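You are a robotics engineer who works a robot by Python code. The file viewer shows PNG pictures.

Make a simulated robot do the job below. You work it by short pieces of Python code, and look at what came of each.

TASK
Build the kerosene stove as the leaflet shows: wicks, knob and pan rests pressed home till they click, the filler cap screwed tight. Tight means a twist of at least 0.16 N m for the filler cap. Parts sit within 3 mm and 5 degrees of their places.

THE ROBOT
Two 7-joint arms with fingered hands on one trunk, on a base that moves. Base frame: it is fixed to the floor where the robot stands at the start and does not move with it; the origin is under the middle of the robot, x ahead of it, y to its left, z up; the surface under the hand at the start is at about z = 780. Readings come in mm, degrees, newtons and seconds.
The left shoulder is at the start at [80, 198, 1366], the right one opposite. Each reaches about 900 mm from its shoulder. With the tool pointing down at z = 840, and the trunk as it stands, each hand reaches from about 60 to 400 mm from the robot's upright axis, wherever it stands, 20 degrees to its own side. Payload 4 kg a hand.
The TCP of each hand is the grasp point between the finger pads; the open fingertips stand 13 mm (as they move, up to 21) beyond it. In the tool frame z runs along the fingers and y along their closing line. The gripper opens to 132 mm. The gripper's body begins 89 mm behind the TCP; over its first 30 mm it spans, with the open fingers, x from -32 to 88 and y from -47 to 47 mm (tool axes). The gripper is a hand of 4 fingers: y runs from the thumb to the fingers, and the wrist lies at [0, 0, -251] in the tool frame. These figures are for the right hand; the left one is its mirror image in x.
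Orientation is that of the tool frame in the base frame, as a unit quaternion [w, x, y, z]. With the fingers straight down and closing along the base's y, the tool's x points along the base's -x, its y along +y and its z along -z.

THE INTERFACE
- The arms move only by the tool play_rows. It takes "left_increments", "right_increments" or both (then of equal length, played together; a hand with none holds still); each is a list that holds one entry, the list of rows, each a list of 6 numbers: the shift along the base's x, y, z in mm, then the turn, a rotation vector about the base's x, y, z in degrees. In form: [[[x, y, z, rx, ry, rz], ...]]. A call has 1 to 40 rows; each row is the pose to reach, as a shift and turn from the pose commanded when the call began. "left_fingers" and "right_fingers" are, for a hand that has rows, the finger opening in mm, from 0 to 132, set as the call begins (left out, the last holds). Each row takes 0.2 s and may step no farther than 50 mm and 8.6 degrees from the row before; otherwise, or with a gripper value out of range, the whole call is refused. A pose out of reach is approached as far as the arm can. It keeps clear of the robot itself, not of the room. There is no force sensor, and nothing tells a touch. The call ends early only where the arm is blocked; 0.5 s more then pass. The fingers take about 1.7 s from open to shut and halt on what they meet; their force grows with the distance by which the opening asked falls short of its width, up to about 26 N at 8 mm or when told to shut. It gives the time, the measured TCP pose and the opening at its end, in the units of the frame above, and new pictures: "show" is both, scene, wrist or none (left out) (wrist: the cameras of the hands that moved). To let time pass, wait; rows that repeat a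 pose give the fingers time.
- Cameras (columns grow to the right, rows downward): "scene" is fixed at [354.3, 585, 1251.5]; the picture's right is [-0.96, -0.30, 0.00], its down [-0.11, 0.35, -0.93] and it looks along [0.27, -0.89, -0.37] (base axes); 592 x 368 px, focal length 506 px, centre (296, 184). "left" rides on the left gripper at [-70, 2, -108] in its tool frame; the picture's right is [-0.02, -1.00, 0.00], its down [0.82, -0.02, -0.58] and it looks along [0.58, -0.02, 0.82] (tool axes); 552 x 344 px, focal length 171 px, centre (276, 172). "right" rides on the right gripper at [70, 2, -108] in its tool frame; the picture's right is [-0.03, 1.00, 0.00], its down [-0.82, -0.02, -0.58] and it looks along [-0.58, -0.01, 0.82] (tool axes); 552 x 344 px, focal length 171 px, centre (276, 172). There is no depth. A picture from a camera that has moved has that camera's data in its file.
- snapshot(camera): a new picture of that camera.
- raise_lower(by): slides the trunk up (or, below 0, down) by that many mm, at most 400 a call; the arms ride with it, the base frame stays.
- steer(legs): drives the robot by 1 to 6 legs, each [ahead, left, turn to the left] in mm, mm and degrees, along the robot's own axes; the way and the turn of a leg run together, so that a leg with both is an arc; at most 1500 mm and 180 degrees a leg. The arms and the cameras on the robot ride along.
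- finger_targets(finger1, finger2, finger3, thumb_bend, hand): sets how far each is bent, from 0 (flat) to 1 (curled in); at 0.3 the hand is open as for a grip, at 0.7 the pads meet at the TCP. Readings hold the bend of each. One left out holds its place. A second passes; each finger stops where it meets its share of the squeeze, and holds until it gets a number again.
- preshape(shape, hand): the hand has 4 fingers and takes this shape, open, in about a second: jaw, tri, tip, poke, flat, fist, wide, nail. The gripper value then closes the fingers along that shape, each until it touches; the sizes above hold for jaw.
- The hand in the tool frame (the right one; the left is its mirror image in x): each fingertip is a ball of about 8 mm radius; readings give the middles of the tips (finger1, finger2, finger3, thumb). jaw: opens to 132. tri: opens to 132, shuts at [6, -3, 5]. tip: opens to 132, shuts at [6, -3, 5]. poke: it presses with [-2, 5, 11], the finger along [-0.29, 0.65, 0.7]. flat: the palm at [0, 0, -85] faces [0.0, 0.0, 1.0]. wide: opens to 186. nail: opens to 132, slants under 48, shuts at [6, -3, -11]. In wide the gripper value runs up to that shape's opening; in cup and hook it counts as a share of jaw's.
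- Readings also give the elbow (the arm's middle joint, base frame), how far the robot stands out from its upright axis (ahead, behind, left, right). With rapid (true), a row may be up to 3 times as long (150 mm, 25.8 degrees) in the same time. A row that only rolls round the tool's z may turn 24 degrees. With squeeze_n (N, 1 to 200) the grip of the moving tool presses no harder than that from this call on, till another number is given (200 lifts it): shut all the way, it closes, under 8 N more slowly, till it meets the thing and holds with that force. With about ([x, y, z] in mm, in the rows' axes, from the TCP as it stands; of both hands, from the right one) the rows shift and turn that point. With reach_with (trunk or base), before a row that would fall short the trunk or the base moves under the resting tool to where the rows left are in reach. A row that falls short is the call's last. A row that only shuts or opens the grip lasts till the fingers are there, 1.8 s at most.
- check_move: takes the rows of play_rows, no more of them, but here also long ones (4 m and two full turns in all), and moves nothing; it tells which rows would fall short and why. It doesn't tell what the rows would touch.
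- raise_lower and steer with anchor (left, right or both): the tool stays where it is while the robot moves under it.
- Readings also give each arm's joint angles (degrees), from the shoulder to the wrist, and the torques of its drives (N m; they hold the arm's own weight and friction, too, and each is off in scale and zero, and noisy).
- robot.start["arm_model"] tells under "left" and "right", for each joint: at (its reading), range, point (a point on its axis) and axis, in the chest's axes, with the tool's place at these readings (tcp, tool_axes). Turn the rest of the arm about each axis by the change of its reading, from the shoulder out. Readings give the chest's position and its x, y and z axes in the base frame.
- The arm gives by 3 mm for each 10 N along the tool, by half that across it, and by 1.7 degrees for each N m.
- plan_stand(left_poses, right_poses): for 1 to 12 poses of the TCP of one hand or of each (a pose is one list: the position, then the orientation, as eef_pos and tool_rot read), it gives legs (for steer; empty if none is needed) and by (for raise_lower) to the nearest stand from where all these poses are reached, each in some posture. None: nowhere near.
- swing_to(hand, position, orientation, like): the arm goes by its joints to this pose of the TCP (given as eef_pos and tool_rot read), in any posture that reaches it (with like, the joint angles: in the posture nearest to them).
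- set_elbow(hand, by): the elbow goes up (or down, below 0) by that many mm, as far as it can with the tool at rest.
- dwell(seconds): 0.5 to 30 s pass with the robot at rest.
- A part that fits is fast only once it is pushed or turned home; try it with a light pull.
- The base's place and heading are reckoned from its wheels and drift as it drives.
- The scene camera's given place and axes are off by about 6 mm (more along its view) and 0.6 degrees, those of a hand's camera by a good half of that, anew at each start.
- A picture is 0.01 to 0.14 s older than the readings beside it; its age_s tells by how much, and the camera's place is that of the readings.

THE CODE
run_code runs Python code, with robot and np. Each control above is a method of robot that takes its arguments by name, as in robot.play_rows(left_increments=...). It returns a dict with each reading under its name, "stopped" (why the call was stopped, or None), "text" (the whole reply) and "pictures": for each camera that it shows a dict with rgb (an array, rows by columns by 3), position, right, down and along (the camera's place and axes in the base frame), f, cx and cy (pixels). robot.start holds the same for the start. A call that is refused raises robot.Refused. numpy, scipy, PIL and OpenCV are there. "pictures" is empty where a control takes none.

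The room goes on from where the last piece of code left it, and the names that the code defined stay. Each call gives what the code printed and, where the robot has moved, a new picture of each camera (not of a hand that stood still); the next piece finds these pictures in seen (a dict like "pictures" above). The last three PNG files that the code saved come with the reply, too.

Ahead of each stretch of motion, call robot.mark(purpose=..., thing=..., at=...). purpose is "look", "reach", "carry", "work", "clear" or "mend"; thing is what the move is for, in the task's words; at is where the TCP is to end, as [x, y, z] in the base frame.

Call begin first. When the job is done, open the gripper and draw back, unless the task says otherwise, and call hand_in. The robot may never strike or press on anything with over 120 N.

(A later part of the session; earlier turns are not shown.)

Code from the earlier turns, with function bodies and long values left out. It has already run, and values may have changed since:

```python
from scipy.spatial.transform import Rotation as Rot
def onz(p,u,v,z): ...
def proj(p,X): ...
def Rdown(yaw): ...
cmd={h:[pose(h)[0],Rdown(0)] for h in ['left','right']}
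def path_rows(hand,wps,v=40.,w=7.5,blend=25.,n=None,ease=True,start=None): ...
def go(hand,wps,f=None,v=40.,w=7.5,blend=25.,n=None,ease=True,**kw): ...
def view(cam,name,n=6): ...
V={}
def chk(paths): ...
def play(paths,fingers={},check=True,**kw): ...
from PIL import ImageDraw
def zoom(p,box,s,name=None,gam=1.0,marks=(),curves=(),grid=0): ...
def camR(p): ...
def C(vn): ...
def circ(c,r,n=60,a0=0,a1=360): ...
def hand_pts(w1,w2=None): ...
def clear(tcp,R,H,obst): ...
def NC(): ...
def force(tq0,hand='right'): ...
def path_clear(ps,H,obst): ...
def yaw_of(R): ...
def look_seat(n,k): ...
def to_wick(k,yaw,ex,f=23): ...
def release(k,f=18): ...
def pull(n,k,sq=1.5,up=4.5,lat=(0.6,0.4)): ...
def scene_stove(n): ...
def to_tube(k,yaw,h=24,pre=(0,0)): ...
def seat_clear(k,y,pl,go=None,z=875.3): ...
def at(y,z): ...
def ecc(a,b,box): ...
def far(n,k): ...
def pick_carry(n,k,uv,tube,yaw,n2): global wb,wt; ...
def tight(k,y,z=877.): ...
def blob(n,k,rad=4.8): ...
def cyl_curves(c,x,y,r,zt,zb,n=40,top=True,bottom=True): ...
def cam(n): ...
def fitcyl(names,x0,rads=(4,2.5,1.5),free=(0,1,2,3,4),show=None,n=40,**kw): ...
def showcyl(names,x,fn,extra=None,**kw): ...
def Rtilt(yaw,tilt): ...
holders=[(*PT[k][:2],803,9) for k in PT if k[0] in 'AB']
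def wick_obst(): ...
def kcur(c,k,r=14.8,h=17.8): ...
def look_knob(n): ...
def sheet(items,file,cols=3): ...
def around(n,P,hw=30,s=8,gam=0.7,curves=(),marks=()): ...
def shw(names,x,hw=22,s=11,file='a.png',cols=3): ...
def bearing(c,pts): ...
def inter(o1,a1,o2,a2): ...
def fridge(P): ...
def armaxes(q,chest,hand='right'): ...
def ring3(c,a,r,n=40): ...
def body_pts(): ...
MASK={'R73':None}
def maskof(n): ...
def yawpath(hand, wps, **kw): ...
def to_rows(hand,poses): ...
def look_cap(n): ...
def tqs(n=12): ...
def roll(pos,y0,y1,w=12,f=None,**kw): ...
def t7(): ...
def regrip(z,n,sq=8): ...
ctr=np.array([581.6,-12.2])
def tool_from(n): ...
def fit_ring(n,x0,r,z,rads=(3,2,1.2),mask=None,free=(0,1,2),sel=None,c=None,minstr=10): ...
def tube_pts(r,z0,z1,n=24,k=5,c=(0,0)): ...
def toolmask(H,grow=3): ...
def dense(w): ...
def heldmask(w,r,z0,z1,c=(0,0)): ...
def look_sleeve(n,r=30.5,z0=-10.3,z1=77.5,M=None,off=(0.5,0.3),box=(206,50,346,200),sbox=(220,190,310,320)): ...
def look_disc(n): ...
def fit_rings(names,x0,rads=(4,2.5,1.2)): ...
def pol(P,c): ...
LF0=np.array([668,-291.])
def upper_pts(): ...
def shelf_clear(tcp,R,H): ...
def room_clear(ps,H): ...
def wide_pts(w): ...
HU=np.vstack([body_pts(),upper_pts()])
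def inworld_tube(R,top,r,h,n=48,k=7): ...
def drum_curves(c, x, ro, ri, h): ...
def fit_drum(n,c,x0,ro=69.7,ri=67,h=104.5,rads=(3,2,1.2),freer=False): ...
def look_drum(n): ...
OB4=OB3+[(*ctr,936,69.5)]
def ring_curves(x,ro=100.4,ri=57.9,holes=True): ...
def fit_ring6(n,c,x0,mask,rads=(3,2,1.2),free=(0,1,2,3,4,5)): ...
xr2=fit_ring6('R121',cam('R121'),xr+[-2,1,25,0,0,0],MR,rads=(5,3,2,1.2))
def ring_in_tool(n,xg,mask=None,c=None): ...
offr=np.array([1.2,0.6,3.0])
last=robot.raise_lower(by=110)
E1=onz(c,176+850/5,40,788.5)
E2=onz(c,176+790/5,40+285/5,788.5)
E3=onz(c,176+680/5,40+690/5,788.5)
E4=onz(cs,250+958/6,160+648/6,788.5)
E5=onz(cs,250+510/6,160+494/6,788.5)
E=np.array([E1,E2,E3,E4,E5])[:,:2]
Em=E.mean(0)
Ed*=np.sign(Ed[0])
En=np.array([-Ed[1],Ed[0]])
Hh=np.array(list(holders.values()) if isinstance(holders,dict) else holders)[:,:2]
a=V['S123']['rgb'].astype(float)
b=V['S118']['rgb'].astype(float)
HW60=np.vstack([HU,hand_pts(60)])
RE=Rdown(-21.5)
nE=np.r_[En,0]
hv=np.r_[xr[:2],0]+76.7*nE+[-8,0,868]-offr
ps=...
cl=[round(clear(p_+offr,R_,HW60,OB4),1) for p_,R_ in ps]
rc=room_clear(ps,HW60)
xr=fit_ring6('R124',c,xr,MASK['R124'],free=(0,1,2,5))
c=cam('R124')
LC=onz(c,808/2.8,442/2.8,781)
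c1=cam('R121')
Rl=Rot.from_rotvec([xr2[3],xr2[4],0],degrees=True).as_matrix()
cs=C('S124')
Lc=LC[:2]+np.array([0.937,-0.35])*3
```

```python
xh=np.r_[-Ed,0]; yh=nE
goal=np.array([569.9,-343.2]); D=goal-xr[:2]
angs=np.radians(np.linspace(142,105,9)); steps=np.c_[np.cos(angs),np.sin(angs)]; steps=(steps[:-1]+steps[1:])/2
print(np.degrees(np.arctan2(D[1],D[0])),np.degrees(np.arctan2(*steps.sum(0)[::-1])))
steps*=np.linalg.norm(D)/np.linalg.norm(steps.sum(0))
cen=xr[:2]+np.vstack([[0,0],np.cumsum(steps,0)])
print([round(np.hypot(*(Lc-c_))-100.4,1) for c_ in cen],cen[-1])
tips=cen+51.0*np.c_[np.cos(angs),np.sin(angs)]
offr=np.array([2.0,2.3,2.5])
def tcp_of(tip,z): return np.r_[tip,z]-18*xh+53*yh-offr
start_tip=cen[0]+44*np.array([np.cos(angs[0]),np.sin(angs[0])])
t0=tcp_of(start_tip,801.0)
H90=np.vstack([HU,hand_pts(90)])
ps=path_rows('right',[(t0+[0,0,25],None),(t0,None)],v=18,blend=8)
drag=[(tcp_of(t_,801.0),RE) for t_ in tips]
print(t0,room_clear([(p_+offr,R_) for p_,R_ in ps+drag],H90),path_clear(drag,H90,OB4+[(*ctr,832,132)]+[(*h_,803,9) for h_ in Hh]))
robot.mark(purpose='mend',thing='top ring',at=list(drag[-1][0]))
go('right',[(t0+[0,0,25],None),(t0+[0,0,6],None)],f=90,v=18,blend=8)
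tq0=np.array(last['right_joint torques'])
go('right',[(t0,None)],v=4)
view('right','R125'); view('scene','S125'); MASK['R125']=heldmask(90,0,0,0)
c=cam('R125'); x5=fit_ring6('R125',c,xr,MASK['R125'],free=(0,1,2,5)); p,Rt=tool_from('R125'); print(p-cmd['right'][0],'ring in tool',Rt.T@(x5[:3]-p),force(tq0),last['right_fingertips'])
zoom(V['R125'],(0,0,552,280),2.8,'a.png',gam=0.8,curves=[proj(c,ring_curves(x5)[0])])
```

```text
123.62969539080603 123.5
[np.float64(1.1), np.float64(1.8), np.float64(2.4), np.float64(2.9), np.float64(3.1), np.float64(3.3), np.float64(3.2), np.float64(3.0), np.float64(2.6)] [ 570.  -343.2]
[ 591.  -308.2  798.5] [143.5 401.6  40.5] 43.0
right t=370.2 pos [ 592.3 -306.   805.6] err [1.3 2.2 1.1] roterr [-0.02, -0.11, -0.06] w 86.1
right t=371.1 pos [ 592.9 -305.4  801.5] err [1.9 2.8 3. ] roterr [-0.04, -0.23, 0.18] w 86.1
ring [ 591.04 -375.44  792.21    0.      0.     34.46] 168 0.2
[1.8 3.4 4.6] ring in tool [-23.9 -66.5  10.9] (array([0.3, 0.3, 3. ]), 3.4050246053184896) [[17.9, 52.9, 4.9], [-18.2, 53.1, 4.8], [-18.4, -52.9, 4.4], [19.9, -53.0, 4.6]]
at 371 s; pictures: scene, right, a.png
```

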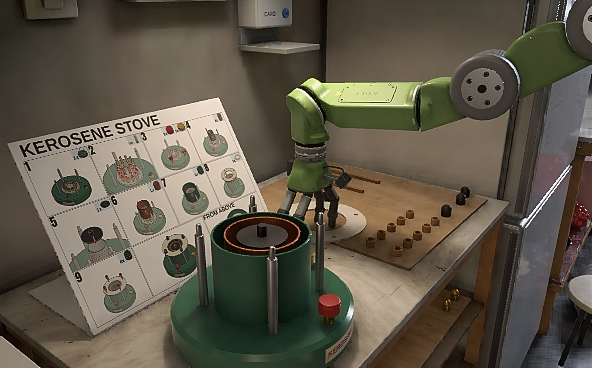

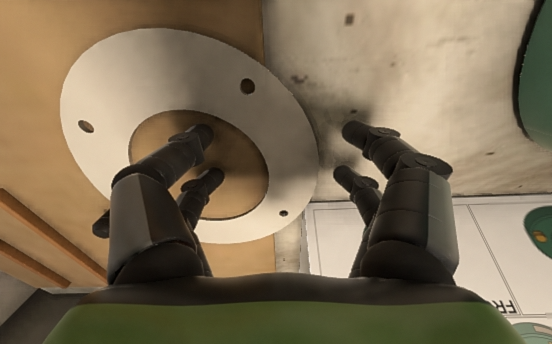

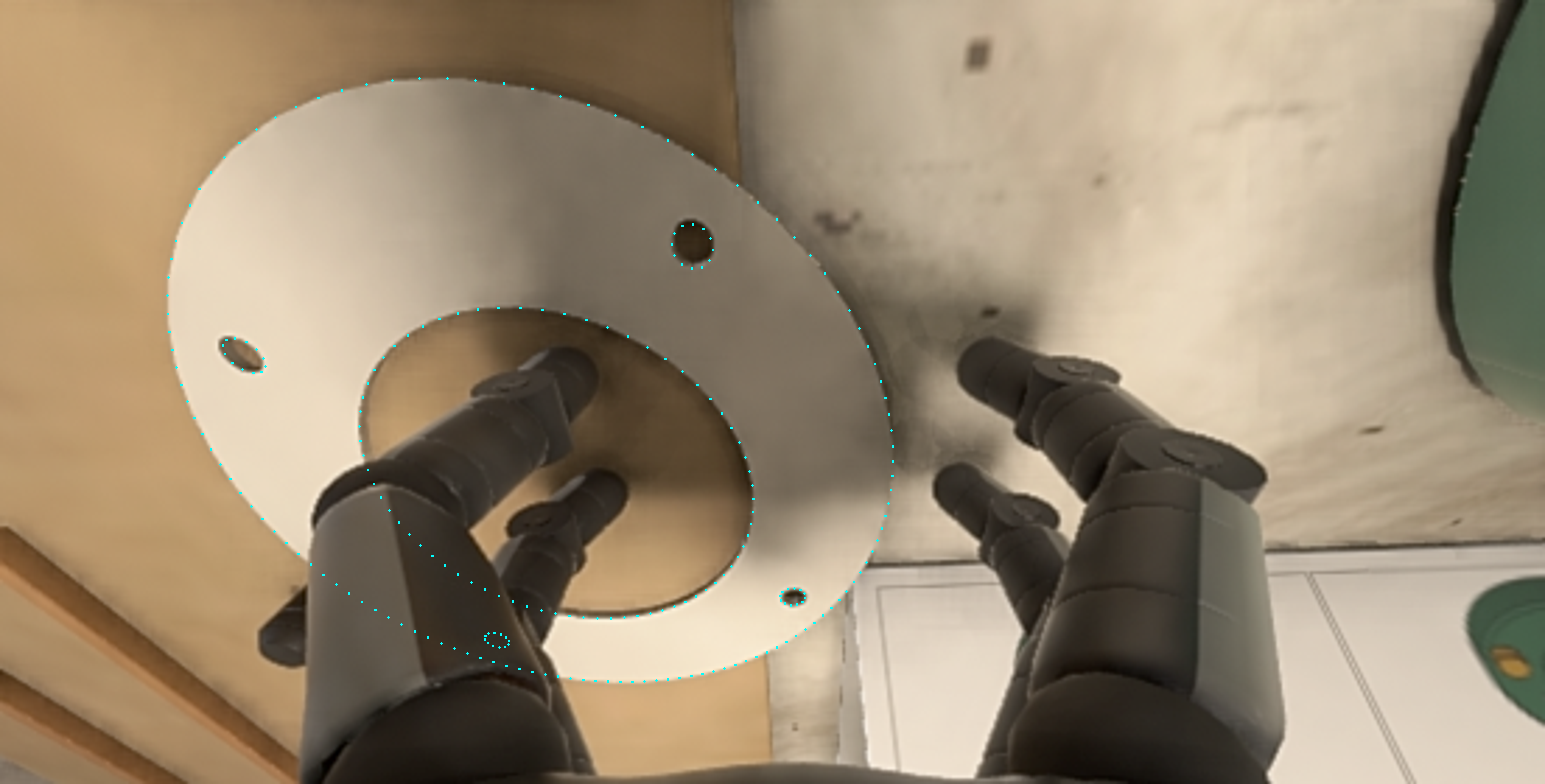

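```python
def sph(c,P,r,n=40):
    d=P-c['position']; L=np.linalg.norm(d); d/=L
    return proj(c,ring3(P-d*r*r/L,d,r*np.sqrt(1-r*r/L/L),n))
nc=NC(); ims=[]
for n,h in [('R125',53),('R124',38),('R102',71),('R98',22)]:
    for sx,sy in [(18,1),(18,-1),(-18,1)]:
        P=np.array([sx,sy*h,5.]); uv=proj(nc,P[None])[0]; u_,v_=int(uv[0]),int(uv[1])
        im=zoom(V[n],(u_-20,v_-20,u_+20,v_+20),9,None,0.55,curves=[sph(nc,P,8),(sph(nc,P+[0,0,2],8),(255,255,0))]); ImageDraw.Draw(im).text((3,3),n,fill=(255,255,0)); ims.append(im)
sheet(ims,'a.png',3)
cs=C('S124'); p,Rt=tool_from('R124')
zoom(V['S124'],(262,172,332,222),16,'b.png',gam=0.7,curves=[sph(cs,p+Rt@[sx,sy*38,5.],8) for sx in (18,-18) for sy in (1,-1)])
```

```text
at 371 s; pictures: a.png, b.png
```

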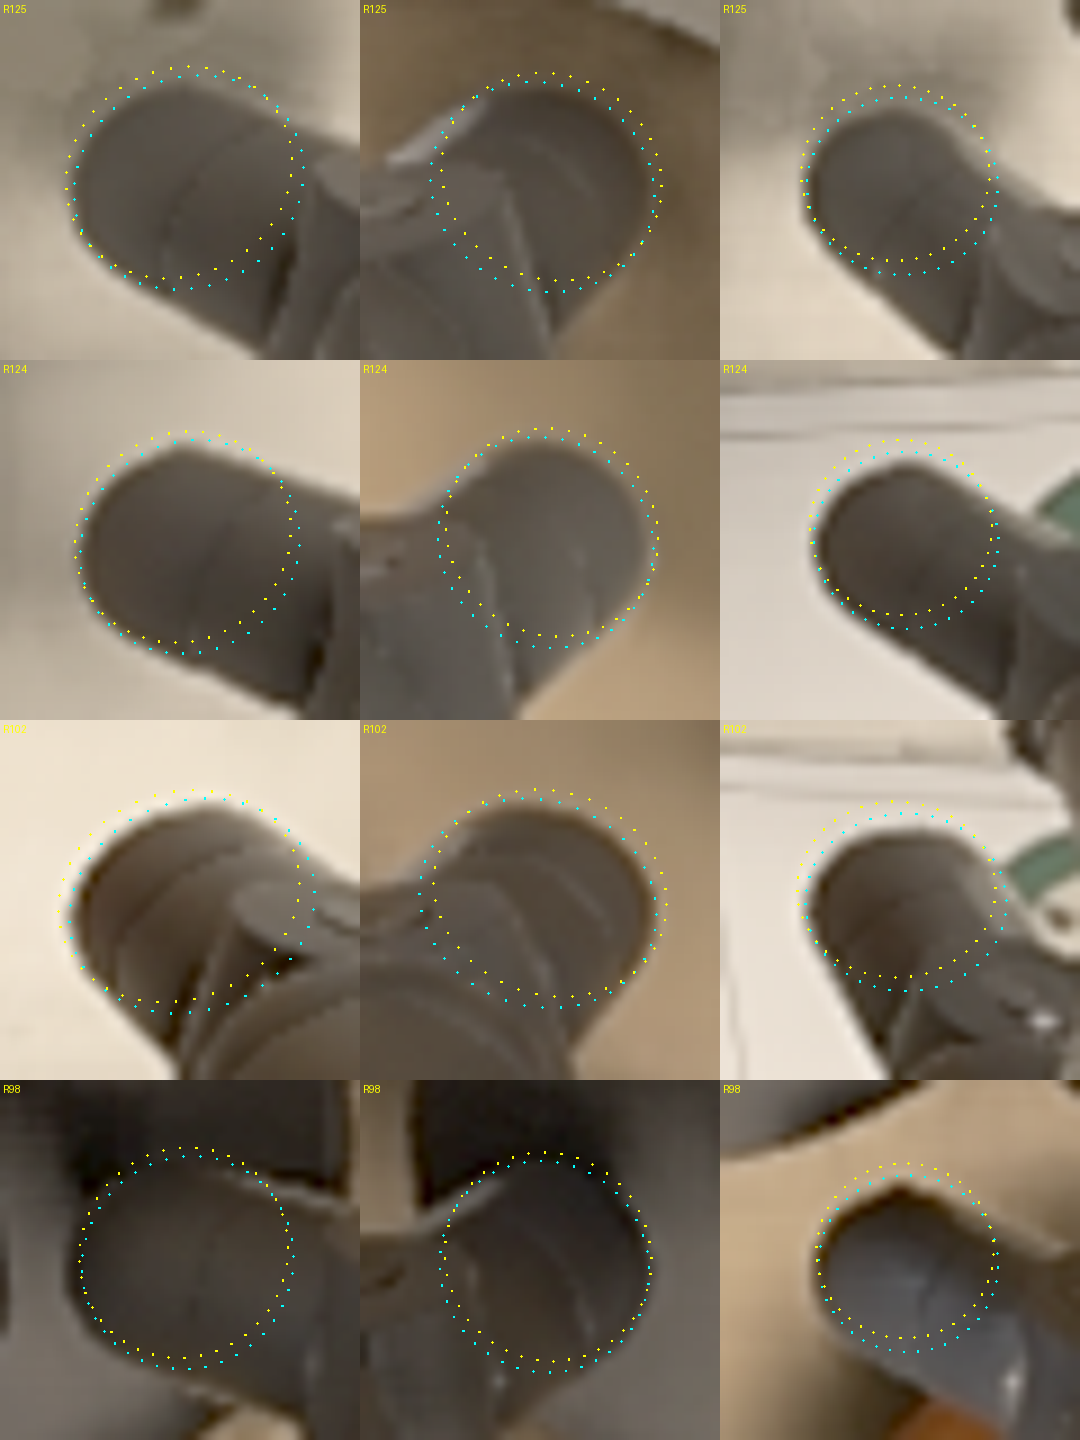

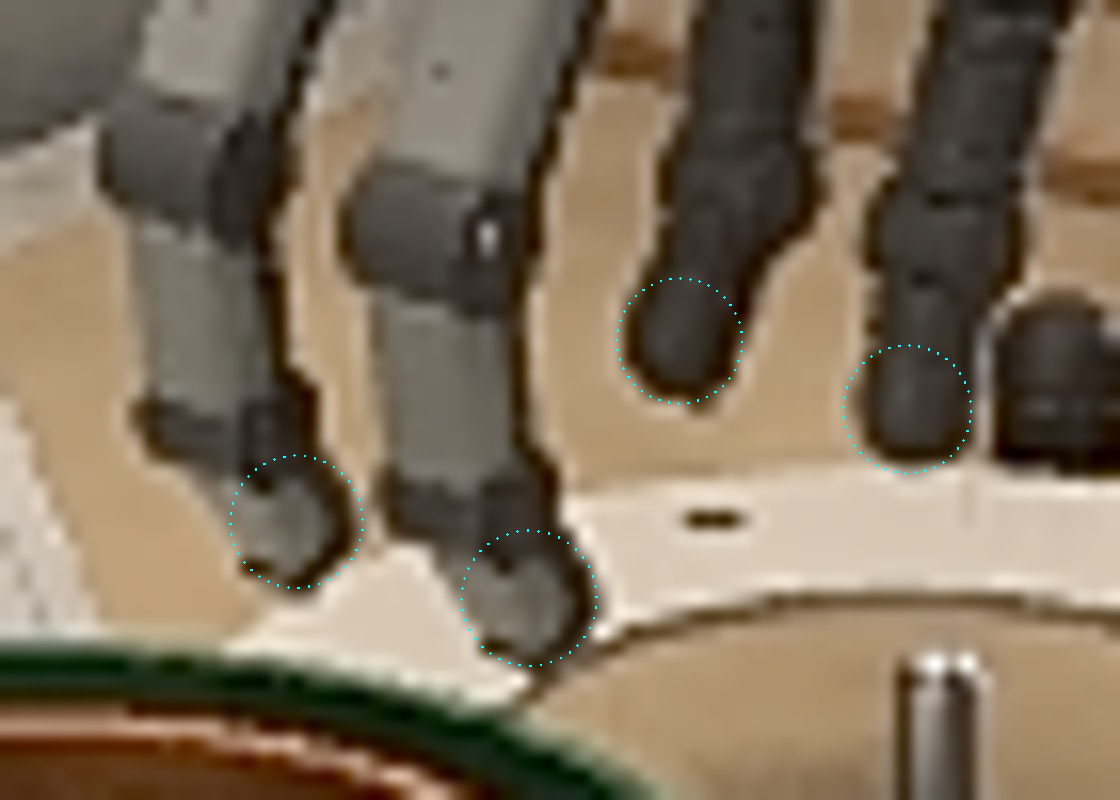

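```python
go('right',[(t0-[0,0,1.5],None)],n=1)
view('right','R126'); c=cam('R126'); x6=fit_ring6('R126',c,xr,MASK['R125']); p,Rt=tool_from('R126'); print(p-cmd['right'][0],'ring in tool',Rt.T@(x6[:3]-p),force(tq0),last['right_fingertips'])
x5=fit_ring6('R125',cam('R125'),xr,MASK['R125']); p,Rt=tool_from('R125'); print(Rt.T@(x5[:3]-p))
```

```text
right t=371.5 pos [ 592.9 -305.3  801.1] err [1.9 2.9 4.1] roterr [-0.27, -0.18, -0.06] w 86.0
ring [ 591.24 -376.07  791.88   -0.09   -0.21   34.48] 170 0.1
[2.3 2.9 5.3] ring in tool [-24.  -66.6  10.7] (array([-1.6,  0.2,  5.9]), 4.2272263012622995) [[17.9, 52.9, 4.9], [-18.2, 53.1, 4.8], [-18.4, -52.9, 4.4], [19.9, -53.0, 4.6]]
ring [ 590.95 -375.5   792.2    -0.1    -0.2    34.52] 170 0.12
[-23.9 -66.5  10.9]
at 372 s; pictures: scene
```

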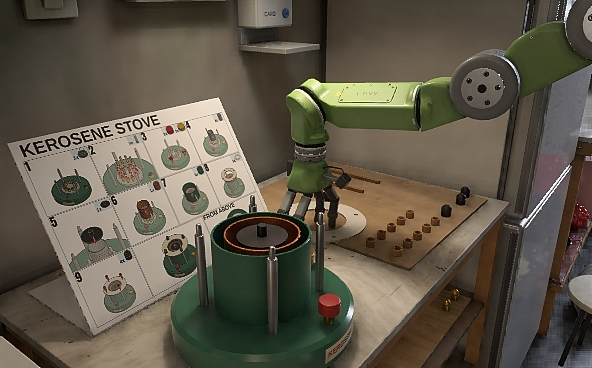

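```python
offr=np.r_[xr[:2]-(t0-24*xh-66.6*yh)[:2],2.5]; print(offr)
tips=cen+52.6*np.c_[np.cos(angs),np.sin(angs)]
zc=799.2
drag=[(np.r_[(tcp_of(t_,0))[:2],zc],RE) for t_ in tips]
ps=path_rows('right',drag,v=8,blend=2)
play({'right':ps})
view('right','R127'); view('scene','S127'); c=cam('R127')
x7=fit_ring6('R127',c,[*goal,792,0,0,34.5],MASK['R125'],rads=(6,4,2,1.2),free=(0,1,2,5)); p,Rt=tool_from('R127'); rit=Rt.T@(x7[:3]-p); print(p-cmd['right'][0],'ring in tool',rit,force(tq0),'inside',(x7[:2]-Em)@En)
zoom(V['R127'],(0,0,552,280),2.8,'a.png',gam=0.8,curves=[proj(c,ring_curves(x7)[0]),(proj(c,np.array([[*(Em+Ed*s),788] for s in range(-150,200,6)])),(255,0,255))])
```

```text
[2.6 3.2 2.5]
right t=373.9 pos [ 591.8 -252.   802.8] err [1.9 0.8 3.6] roterr [-0.34, 0.06, 0.07] w 89.9
ring [ 574.41 -349.06  792.02    0.      0.     25.39] 136 0.18
[1.5 2.5 4.6] ring in tool [-20.2 -98.   12.2] (array([-1.7, -2.9,  4.3]), 2.8752145556310618) inside -40.03808435336608
at 374 s; pictures: scene, right, a.png
```

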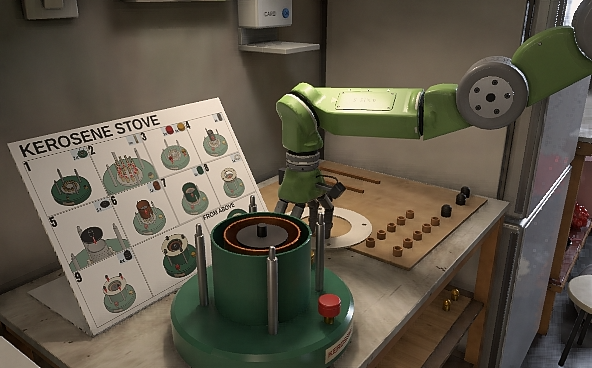

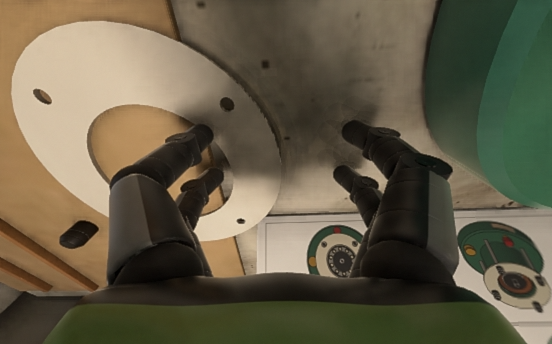

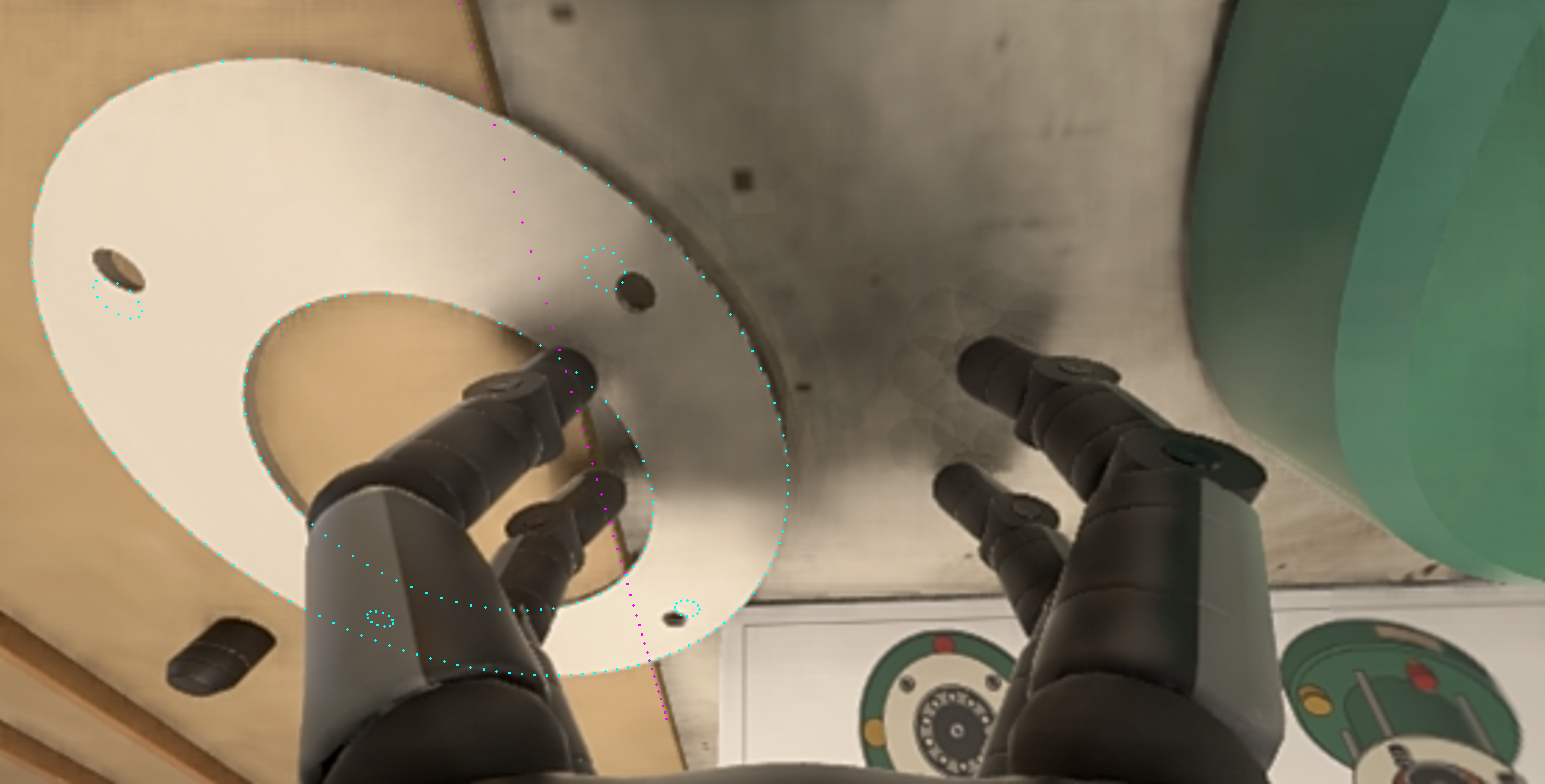

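```python
d=np.r_[goal-x7[:2],0]*1.1
go('right',[(cmd['right'][0]+d-[0,0,0.6],None)],v=4)
view('right','R128'); c=cam('R128')
x8=fit_ring6('R128',c,[*goal,792,0,0,17.5],MASK['R125'],rads=(6,4,2,1.2),free=(0,1,2,5)); p,Rt=tool_from('R128'); rit=Rt.T@(x8[:3]-p); print(p-cmd['right'][0],'ring in tool',rit,force(tq0),'inside',(x8[:2]-Em)@En,'leaflet gap',np.hypot(*(Lc-x8[:2]))-100.4,'holder gap',np.hypot(*(Hh-x8[:2]).T).min()-109.4)
zoom(V['R128'],(0,0,552,280),2.8,'a.png',gam=0.8,curves=[proj(c,ring_curves(x8)[0]),(proj(c,np.array([[*(Em+Ed*s),788] for s in range(-150,200,6)])),(255,0,255))])
```

```text
right t=375.1 pos [ 589.6 -244.6  803.2] err [4.6 1.8 4.6] roterr [-0.36, -0.05, 0.41] w 89.3
ring [ 569.94 -341.23  792.87    0.      0.     18.2 ] 159 0.12
[2.8 2.5 6.4] ring in tool [-18.6 -97.1  12.5] (array([ 2.1, -2.3,  2.5]), 5.081747653158323) inside -34.38798485804668 leaflet gap 2.0013733989618174 holder gap 2.2075201402560367
at 375 s; pictures: scene, right, a.png
```

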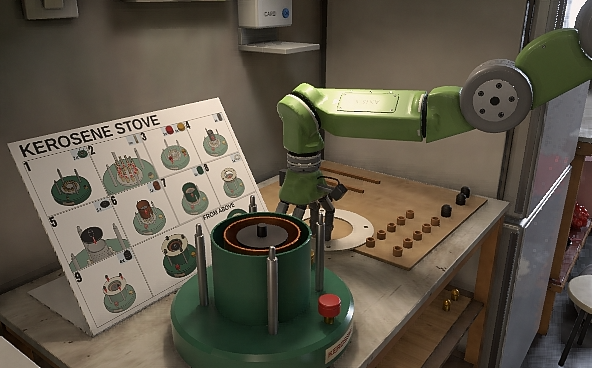

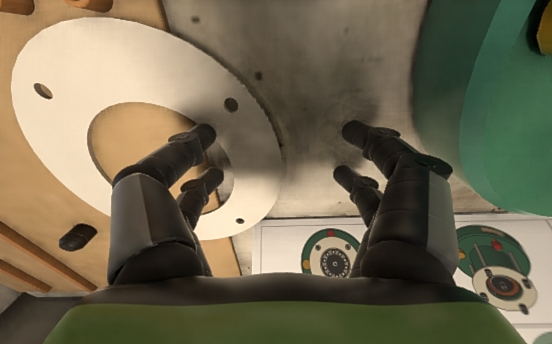

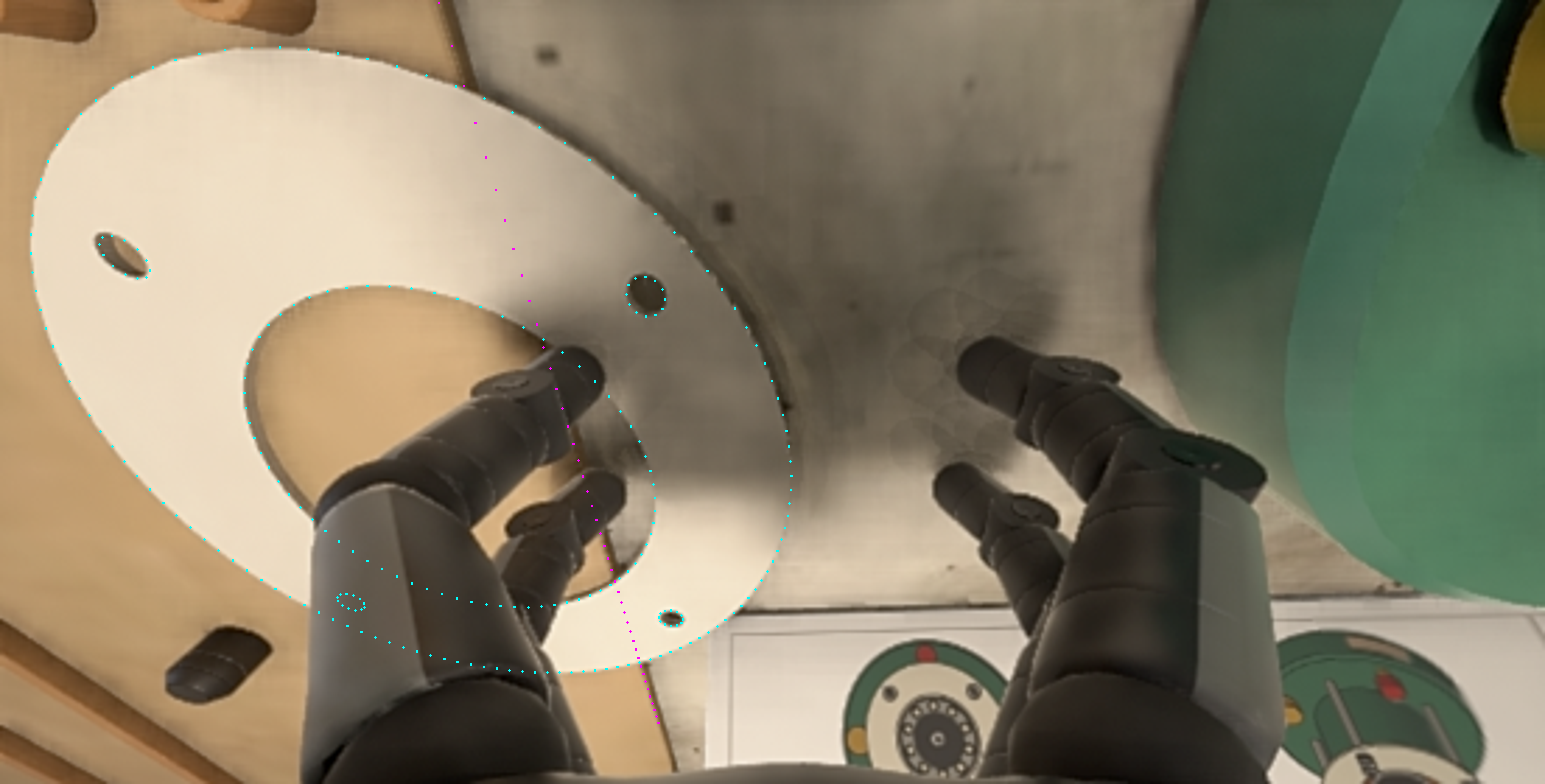

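```python
offr=np.array([2.2,2.6,3.0])
g=np.r_[x8[:2],0]+76.7*yh-offr*[1,1,0]
p0=cmd['right'][0].copy()
go('right',[(p0+[0,0,12],None),(g+[0,0,809],None)],v=14,blend=4)
go('right',[(g+[0,0,806],None)],f=50,n=3)
view('right','R129'); c=cam('R129'); M50=heldmask(50,0,0,0); tq0=np.array(last['right_joint torques'])
x9=fit_ring6('R129',c,x8,M50,free=(0,1,2,5)); p,Rt=tool_from('R129'); rit=Rt.T@(x9[:3]-p); print(p-cmd['right'][0],'ring in tool',rit,last['right_fingertips'])
zoom(V['R129'],(0,0,552,280),2.8,'a.png',gam=0.8,curves=[proj(c,ring_curves(x9)[0]),(proj(c,np.array([[*(Em+Ed*s),788] for s in range(-150,200,6)])),(255,0,255))])
```

```text
right t=376.5 pos [ 598.5 -269.7  810.7] err [2.7 2.8 1.7] roterr [0.09, -0.13, 0.18] w 89.8
right t=378.2 pos [ 597.2 -270.8  809.5] err [1.4 1.6 3.5] roterr [0.07, -0.25, 0.18] w 50.2
ring [ 569.05 -340.72  791.06    0.      0.     18.46] 149 0.13
[1.1 2.2 2.9] ring in tool [  0.3 -75.9  17.6] [[17.7, 33.0, 5.3], [-18.4, 33.1, 5.0], [-17.6, -32.7, 4.5], [17.7, -33.0, 4.4]]
at 378 s; pictures: scene, right, a.png
```

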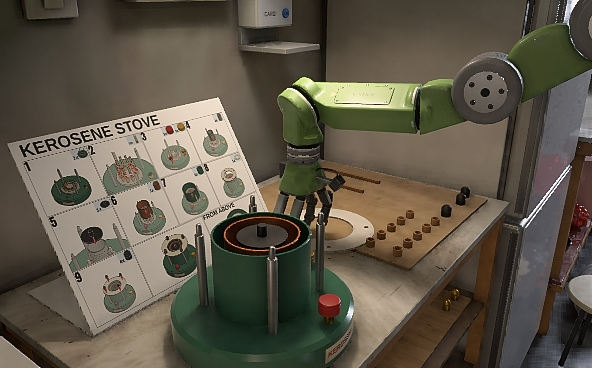

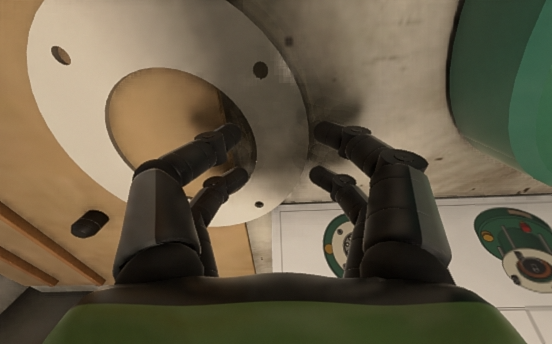

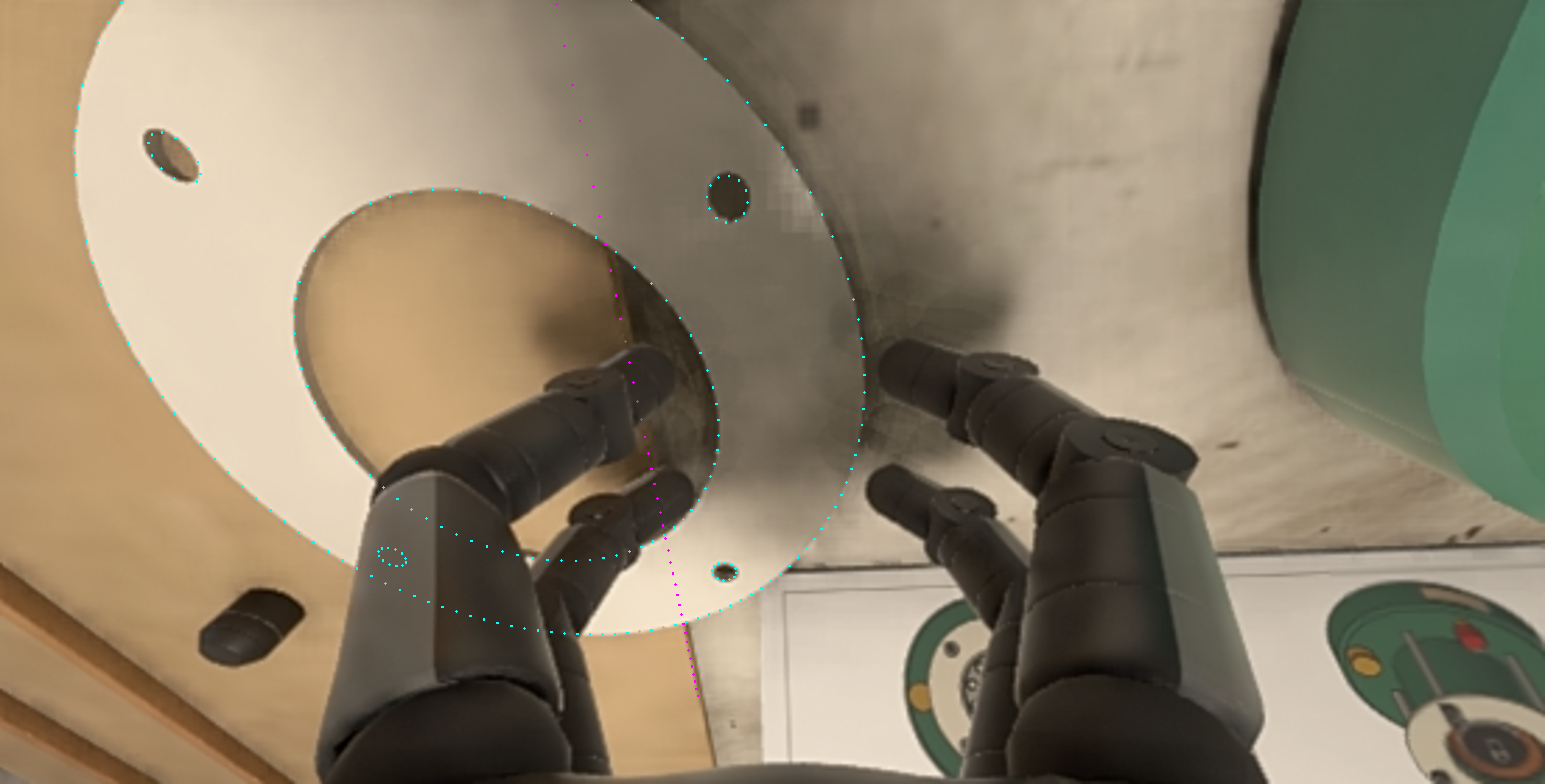

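```python
t1=cmd['right'][0]+0.9*yh+[0,0,-16.5]
go('right',[(t1,None)],v=5)
view('right','R130'); c=cam('R130')
x10=fit_ring6('R130',c,x9,M50); p,Rt=tool_from('R130'); rit=Rt.T@(x10[:3]-p); print(p-cmd['right'][0],'ring in tool',rit,force(tq0),last['right_fingertips'])
zoom(V['R130'],(0,0,552,280),2.8,'a.png',gam=0.8,curves=[proj(c,ring_curves(x10)[0])])
```

```text
right t=379.4 pos [ 598.3 -271.   794.4] err [2.2 0.6 4.9] roterr [0.07, -0.25, 0.18] w 50.4
ring [ 569.11 -341.88  792.87    0.1    -0.07   18.45] 131 0.11
[1.7 1.  6.4] ring in tool [  0.7 -76.9   2.7] (array([-2.2,  0.6,  3.8]), 1.5587184143968449) [[17.7, 33.0, 5.3], [-18.4, 33.1, 5.0], [-17.6, -32.7, 4.5], [17.7, -33.0, 4.4]]
at 379 s; pictures: scene, right, a.png
```

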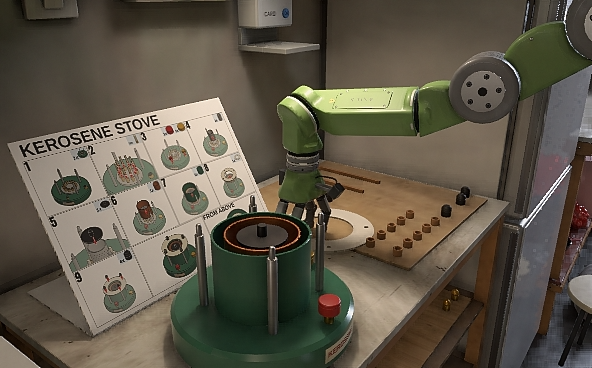

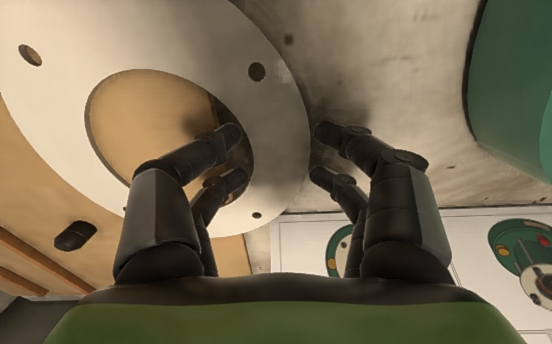

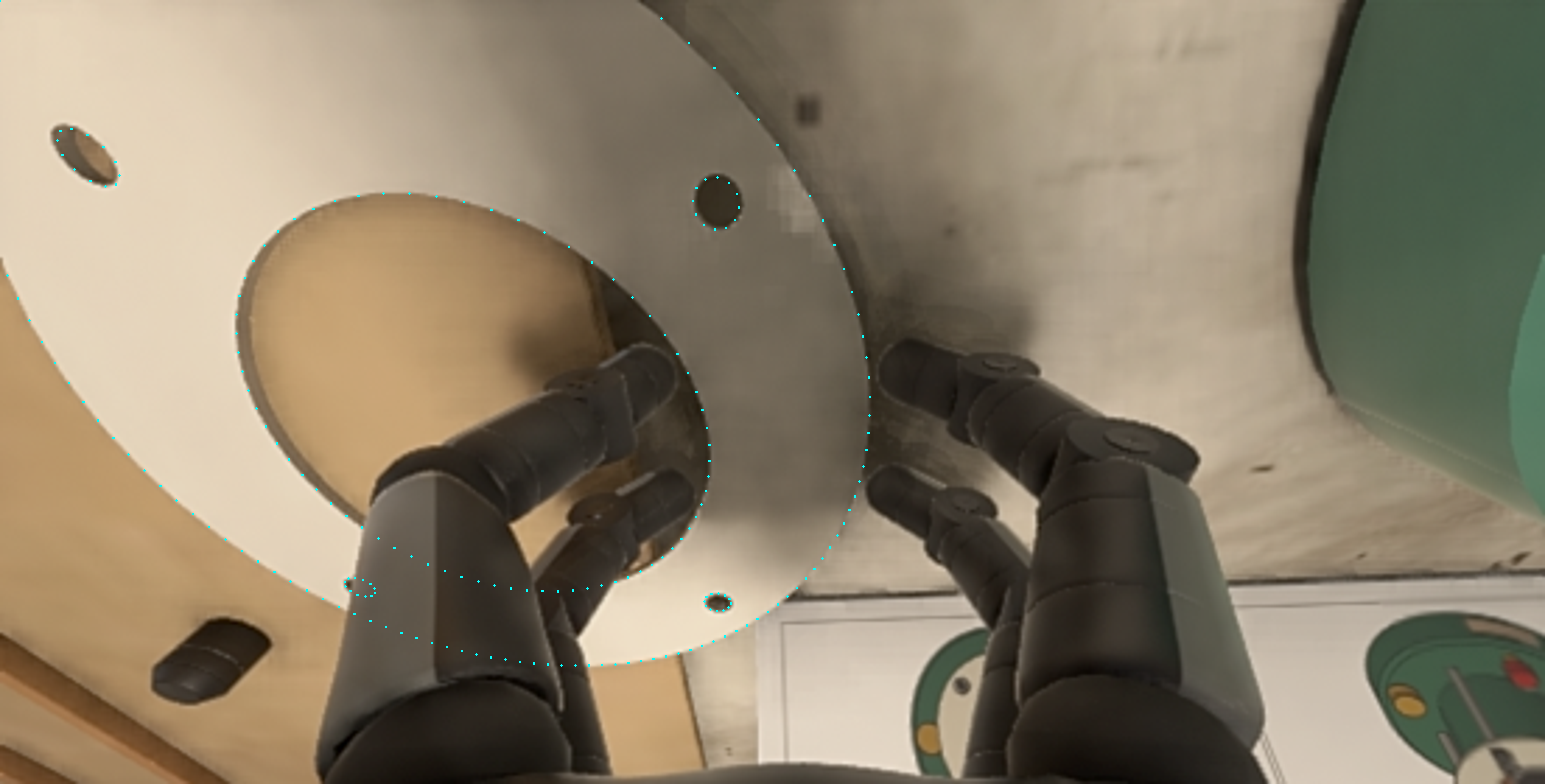

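```python
t1=cmd['right'][0]+[0,0,-0.8]
go('right',[(t1,None)],f=0,n=1,squeeze_n=18)
ft=np.array(last['right_fingertips']); print(ft)
if ft[0,1]-ft[3,1]>58: go('right',[(t1,None)],n=2); print(last['right_fingertips'])
view('right','R131'); x11,ct1,n1=ring_in_tool('R131',x10)
hc=Hh.mean(0)+16.5*En; dxy=np.r_[hc-x11[:2],0]
up=t1+[0.8,0,31]
ps=path_rows('right',[(up,None),(up+dxy,None)],v=26,blend=5)
print(len(ps),[np.round(p_-t1).tolist() for p_,_ in ps[:4]])
print(chk({'right':ps}))
```

```text
right t=380.3 pos [ 599.4 -268.8  794.6] err [3.3 2.8 5.9] roterr [0.07, -0.25, 0.18] w 40.0
[[ 18.4  28.1   4.9]
 [-18.4  25.9   4.8]
 [-18.  -30.2   4.9]
 [ 18.2 -28.    4.5]]
ring [ 569.84 -340.5   794.14    0.01   -0.22   18.5 ] 130 0.1
in tool [  1.56 -76.85   2.55] droop [-0.23  0.19]
9 [[0.0, 0.0, 8.0], [-0.0, -0.0, 30.0], [-24.0, -1.0, 31.0], [-48.0, -3.0, 31.0]]
every row is in reach
right fingertips at the last pose, as now bent (base frame): [[438.0, -246.0, 817.0], [471.0, -261.0, 817.0], [451.0, -313.0, 817.0], [418.0, -297.0, 817.0]]
at 380 s; pictures: scene, right
```

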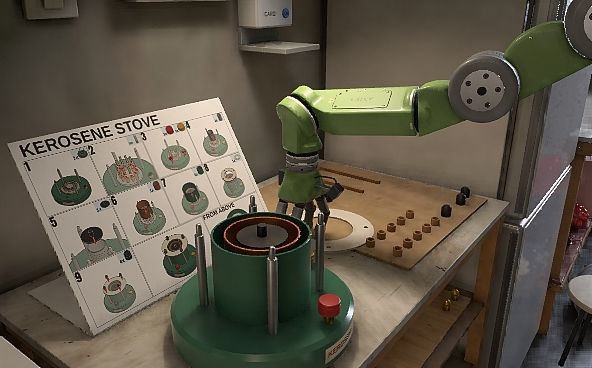

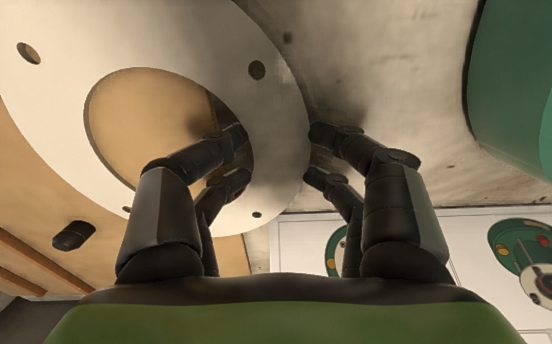

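```python
go('right',[(up,None)],v=14)
view('right','R132'); x12,ct2,n2=ring_in_tool('R132',x11+[0,0,26,0,0,0]); print(last['right_fingertips'],last['time'])
assert ct2[2]<6.5
go('right',[(up+dxy,None)],v=30)
view('right','R133'); view('scene','S133'); x13,ct3,n3=ring_in_tool('R133',x12+np.r_[dxy,0,0,0]); print(last['right_fingertips'],last['time'])
c=cam('R133'); p,Rt=tool_from('R133')
print([np.round(Rt.T@(np.r_[h_,803]-p),1).tolist() for h_ in Hh])
zoom(V['R133'],(0,0,552,280),2.8,'a.png',gam=0.8,curves=[proj(c,ring_curves(x13)[0])]+[(proj(c,circ([*h_,803],9,20)),(255,0,255)) for h_ in Hh])
```

```text
right t=381.6 pos [ 597.7 -271.3  822.7] err [0.8 0.3 3. ] roterr [0.32, -0.18, 0.05] w 37.6
ring [ 568.81 -340.82  818.71    1.39    0.18   18.82] 119 0.11
in tool [  1.74 -76.1    3.37] droop [-0.71 -0.83]
[[17.6, 27.1, 4.7], [-18.4, 25.9, 4.8], [-16.9, -27.5, 4.5], [18.1, -25.4, 5.3]] 381.6
right t=383.5 pos [ 445.2 -278.1  825.5] err [1.7 1.6 5.8] roterr [0.25, 0.07, 0.18] w 37.6
ring [ 415.19 -348.7   819.98    1.62    0.09   18.88] 129 0.11
in tool [  1.64 -76.16   3.71] droop [-0.71 -1.08]
[[17.6, 27.1, 4.7], [-18.4, 25.9, 4.8], [-16.9, -27.5, 4.5], [18.1, -25.4, 5.3]] 383.5
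[[29.2, -176.0, 20.0], [29.4, -134.1, 20.3], [29.4, -92.3, 20.6], [29.8, -50.4, 20.8], [29.8, -8.6, 21.1], [-28.6, -175.9, 20.0], [-28.5, -134.0, 20.3], [-28.2, -50.2, 20.9], [-28.1, -8.8, 21.2], [-28.4, -92.1, 20.6]]
at 383 s; pictures: scene, right, a.png
```

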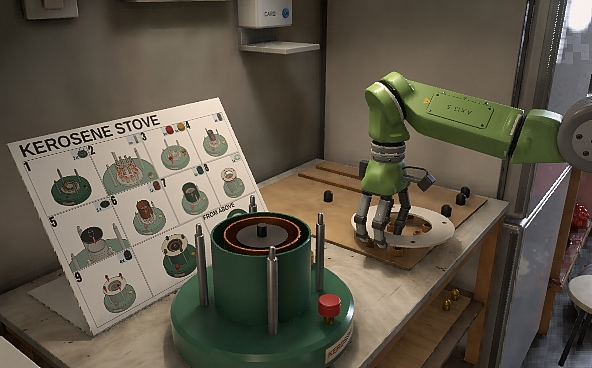

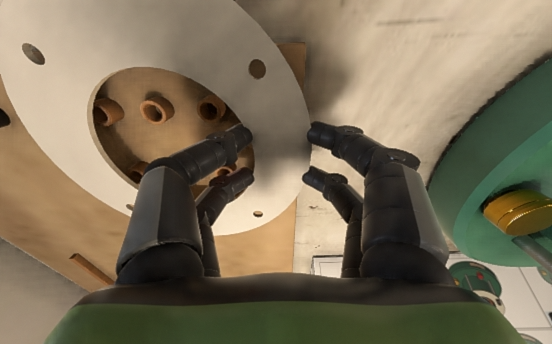

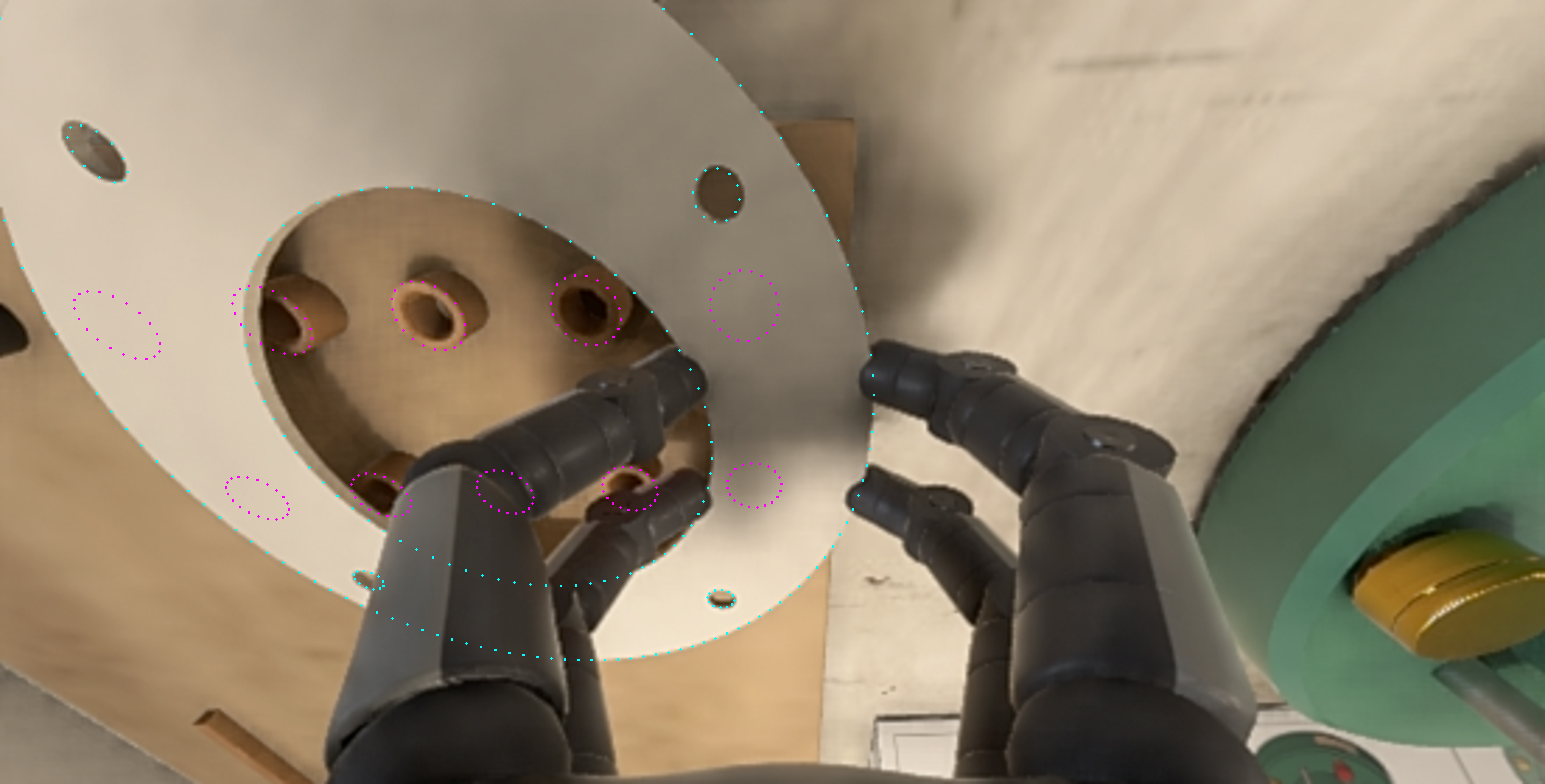

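```python
def ring_goal(n,x,c=None):
    c=c or cam(n); Rt=camR(c)@camR(NC()).T
    Rring=Rot.from_rotvec([x[3],x[4],0],degrees=True).as_matrix()@Rot.from_euler('z',x[5],degrees=True).as_matrix()
    Rin=Rt.T@Rring
    return Rin,Rot.from_euler('z',29.45,degrees=True).as_matrix()@Rin.T
Rin,Rgoal=ring_goal('R133',x13)
Rcmd=Rot.from_rotvec([-0.25-0.3,0.0,-0.15],degrees=True).as_matrix()@Rgoal
offr=np.array([1.6,1.4,3.0])
hovr=np.r_[ctr,968.0]-Rgoal@ct3-offr; print(hovr,yaw_of(Rcmd))
HR=np.vstack([HU,hand_pts(38)]+[np.c_[circ([0,0,-4],r_,60)@Rin.T+ct3,np.zeros(60)] for r_ in (58,70,85,100.4)])
w1=np.array([545,-215,965.])
psA=path_rows('right',[(cmd['right'][0]+[8,3,30],None),(w1,Rcmd)],v=30,blend=12)
psB=path_rows('right',[(np.array([575,-130,985.]),Rcmd),(hovr+[0,-12,15],Rcmd),(hovr,Rcmd)],v=32,blend=12,start=psA[-1])
for ps in (psA,psB): print(len(ps),room_clear(ps,HR),[round(clear(p_+offr,R_,HR,OB4),1) for p_,R_ in ps])
print(chk({'right':psA+psB}))
```

```text
[596.   60.9 967.3] -11.083810588867655
8 [221.1 265.7 113.1] [np.float64(115.8), np.float64(114.9), np.float64(105.2), np.float64(99.9), np.float64(97.8), np.float64(102.3), np.float64(100.1), np.float64(97.0)]
11 [223.  369.3 112.7] [np.float64(88.5), np.float64(66.1), np.float64(44.5), np.float64(26.6), np.float64(25.0), np.float64(24.6), np.float64(24.4), np.float64(24.2), np.float64(23.5), np.float64(16.1), np.float64(8.0)]
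every row is in reach
right fingertips at the last pose, as now bent (base frame): [[585.0, 92.0, 964.0], [620.0, 84.0, 965.0], [610.0, 32.0, 966.0], [575.0, 41.0, 965.0]]
at 383 s; pictures: scene
```

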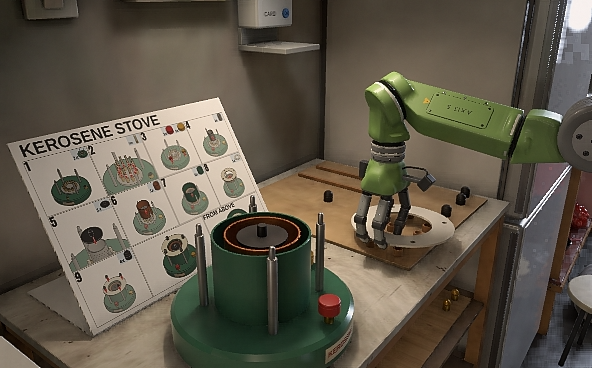

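```python
robot.mark(purpose='carry',thing='top ring',at=list(hovr))
play({'right':psA})
def ring_guess(n,ct,Rin,c=None):
    c=c or cam(n); Rt=camR(c)@camR(NC()).T; p=c['position']-Rt@NC()['position']; Rw=Rt@Rin
    z=Rw[:,2]; return np.r_[p+Rt@ct,-np.degrees(z[1]),np.degrees(z[0]),np.degrees(np.arctan2(Rw[1,0],Rw[0,0]))]
view('right','R134'); x14,ct4,n4=ring_in_tool('R134',ring_guess('R134',ct3,Rin))
zin=ct4[2]+54*n4[1]; zout=ct4[2]+99*n4[1]; print('top at inner, outer contact',zin,zout,last['right_fingertips'],last['time'])
if zin<3.2 and zout>1.2 and last['right_gripper_width']>34:
    play({'right':psB})
    view('right','R135'); view('scene','S135'); tq0=np.array(last['right_joint torques'])
```

```text
right t=386.3 pos [ 545.6 -215.6  968.2] err [ 0.6 -0.6  3.2] roterr [-0.03, -0.03, 0.16] w 37.3
ring [ 529.41 -290.09  965.59   -0.08   -0.36   29.78] 129 0.18
in tool [  1.39 -76.26   4.23] droop [-0.64 -1.39]
top at inner, outer contact 2.9207241552442937 1.8260650694038087 [[18.0, 26.4, 4.5], [-18.4, 25.9, 4.8], [-16.9, -27.5, 4.5], [18.1, -25.4, 5.3]] 386.3
right t=389.4 pos [599.2  62.6 968.5] err [3.2 1.7 1.2] roterr [-0.04, -0.14, 0.17] w 37.2
at 389 s; pictures: scene, right
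```

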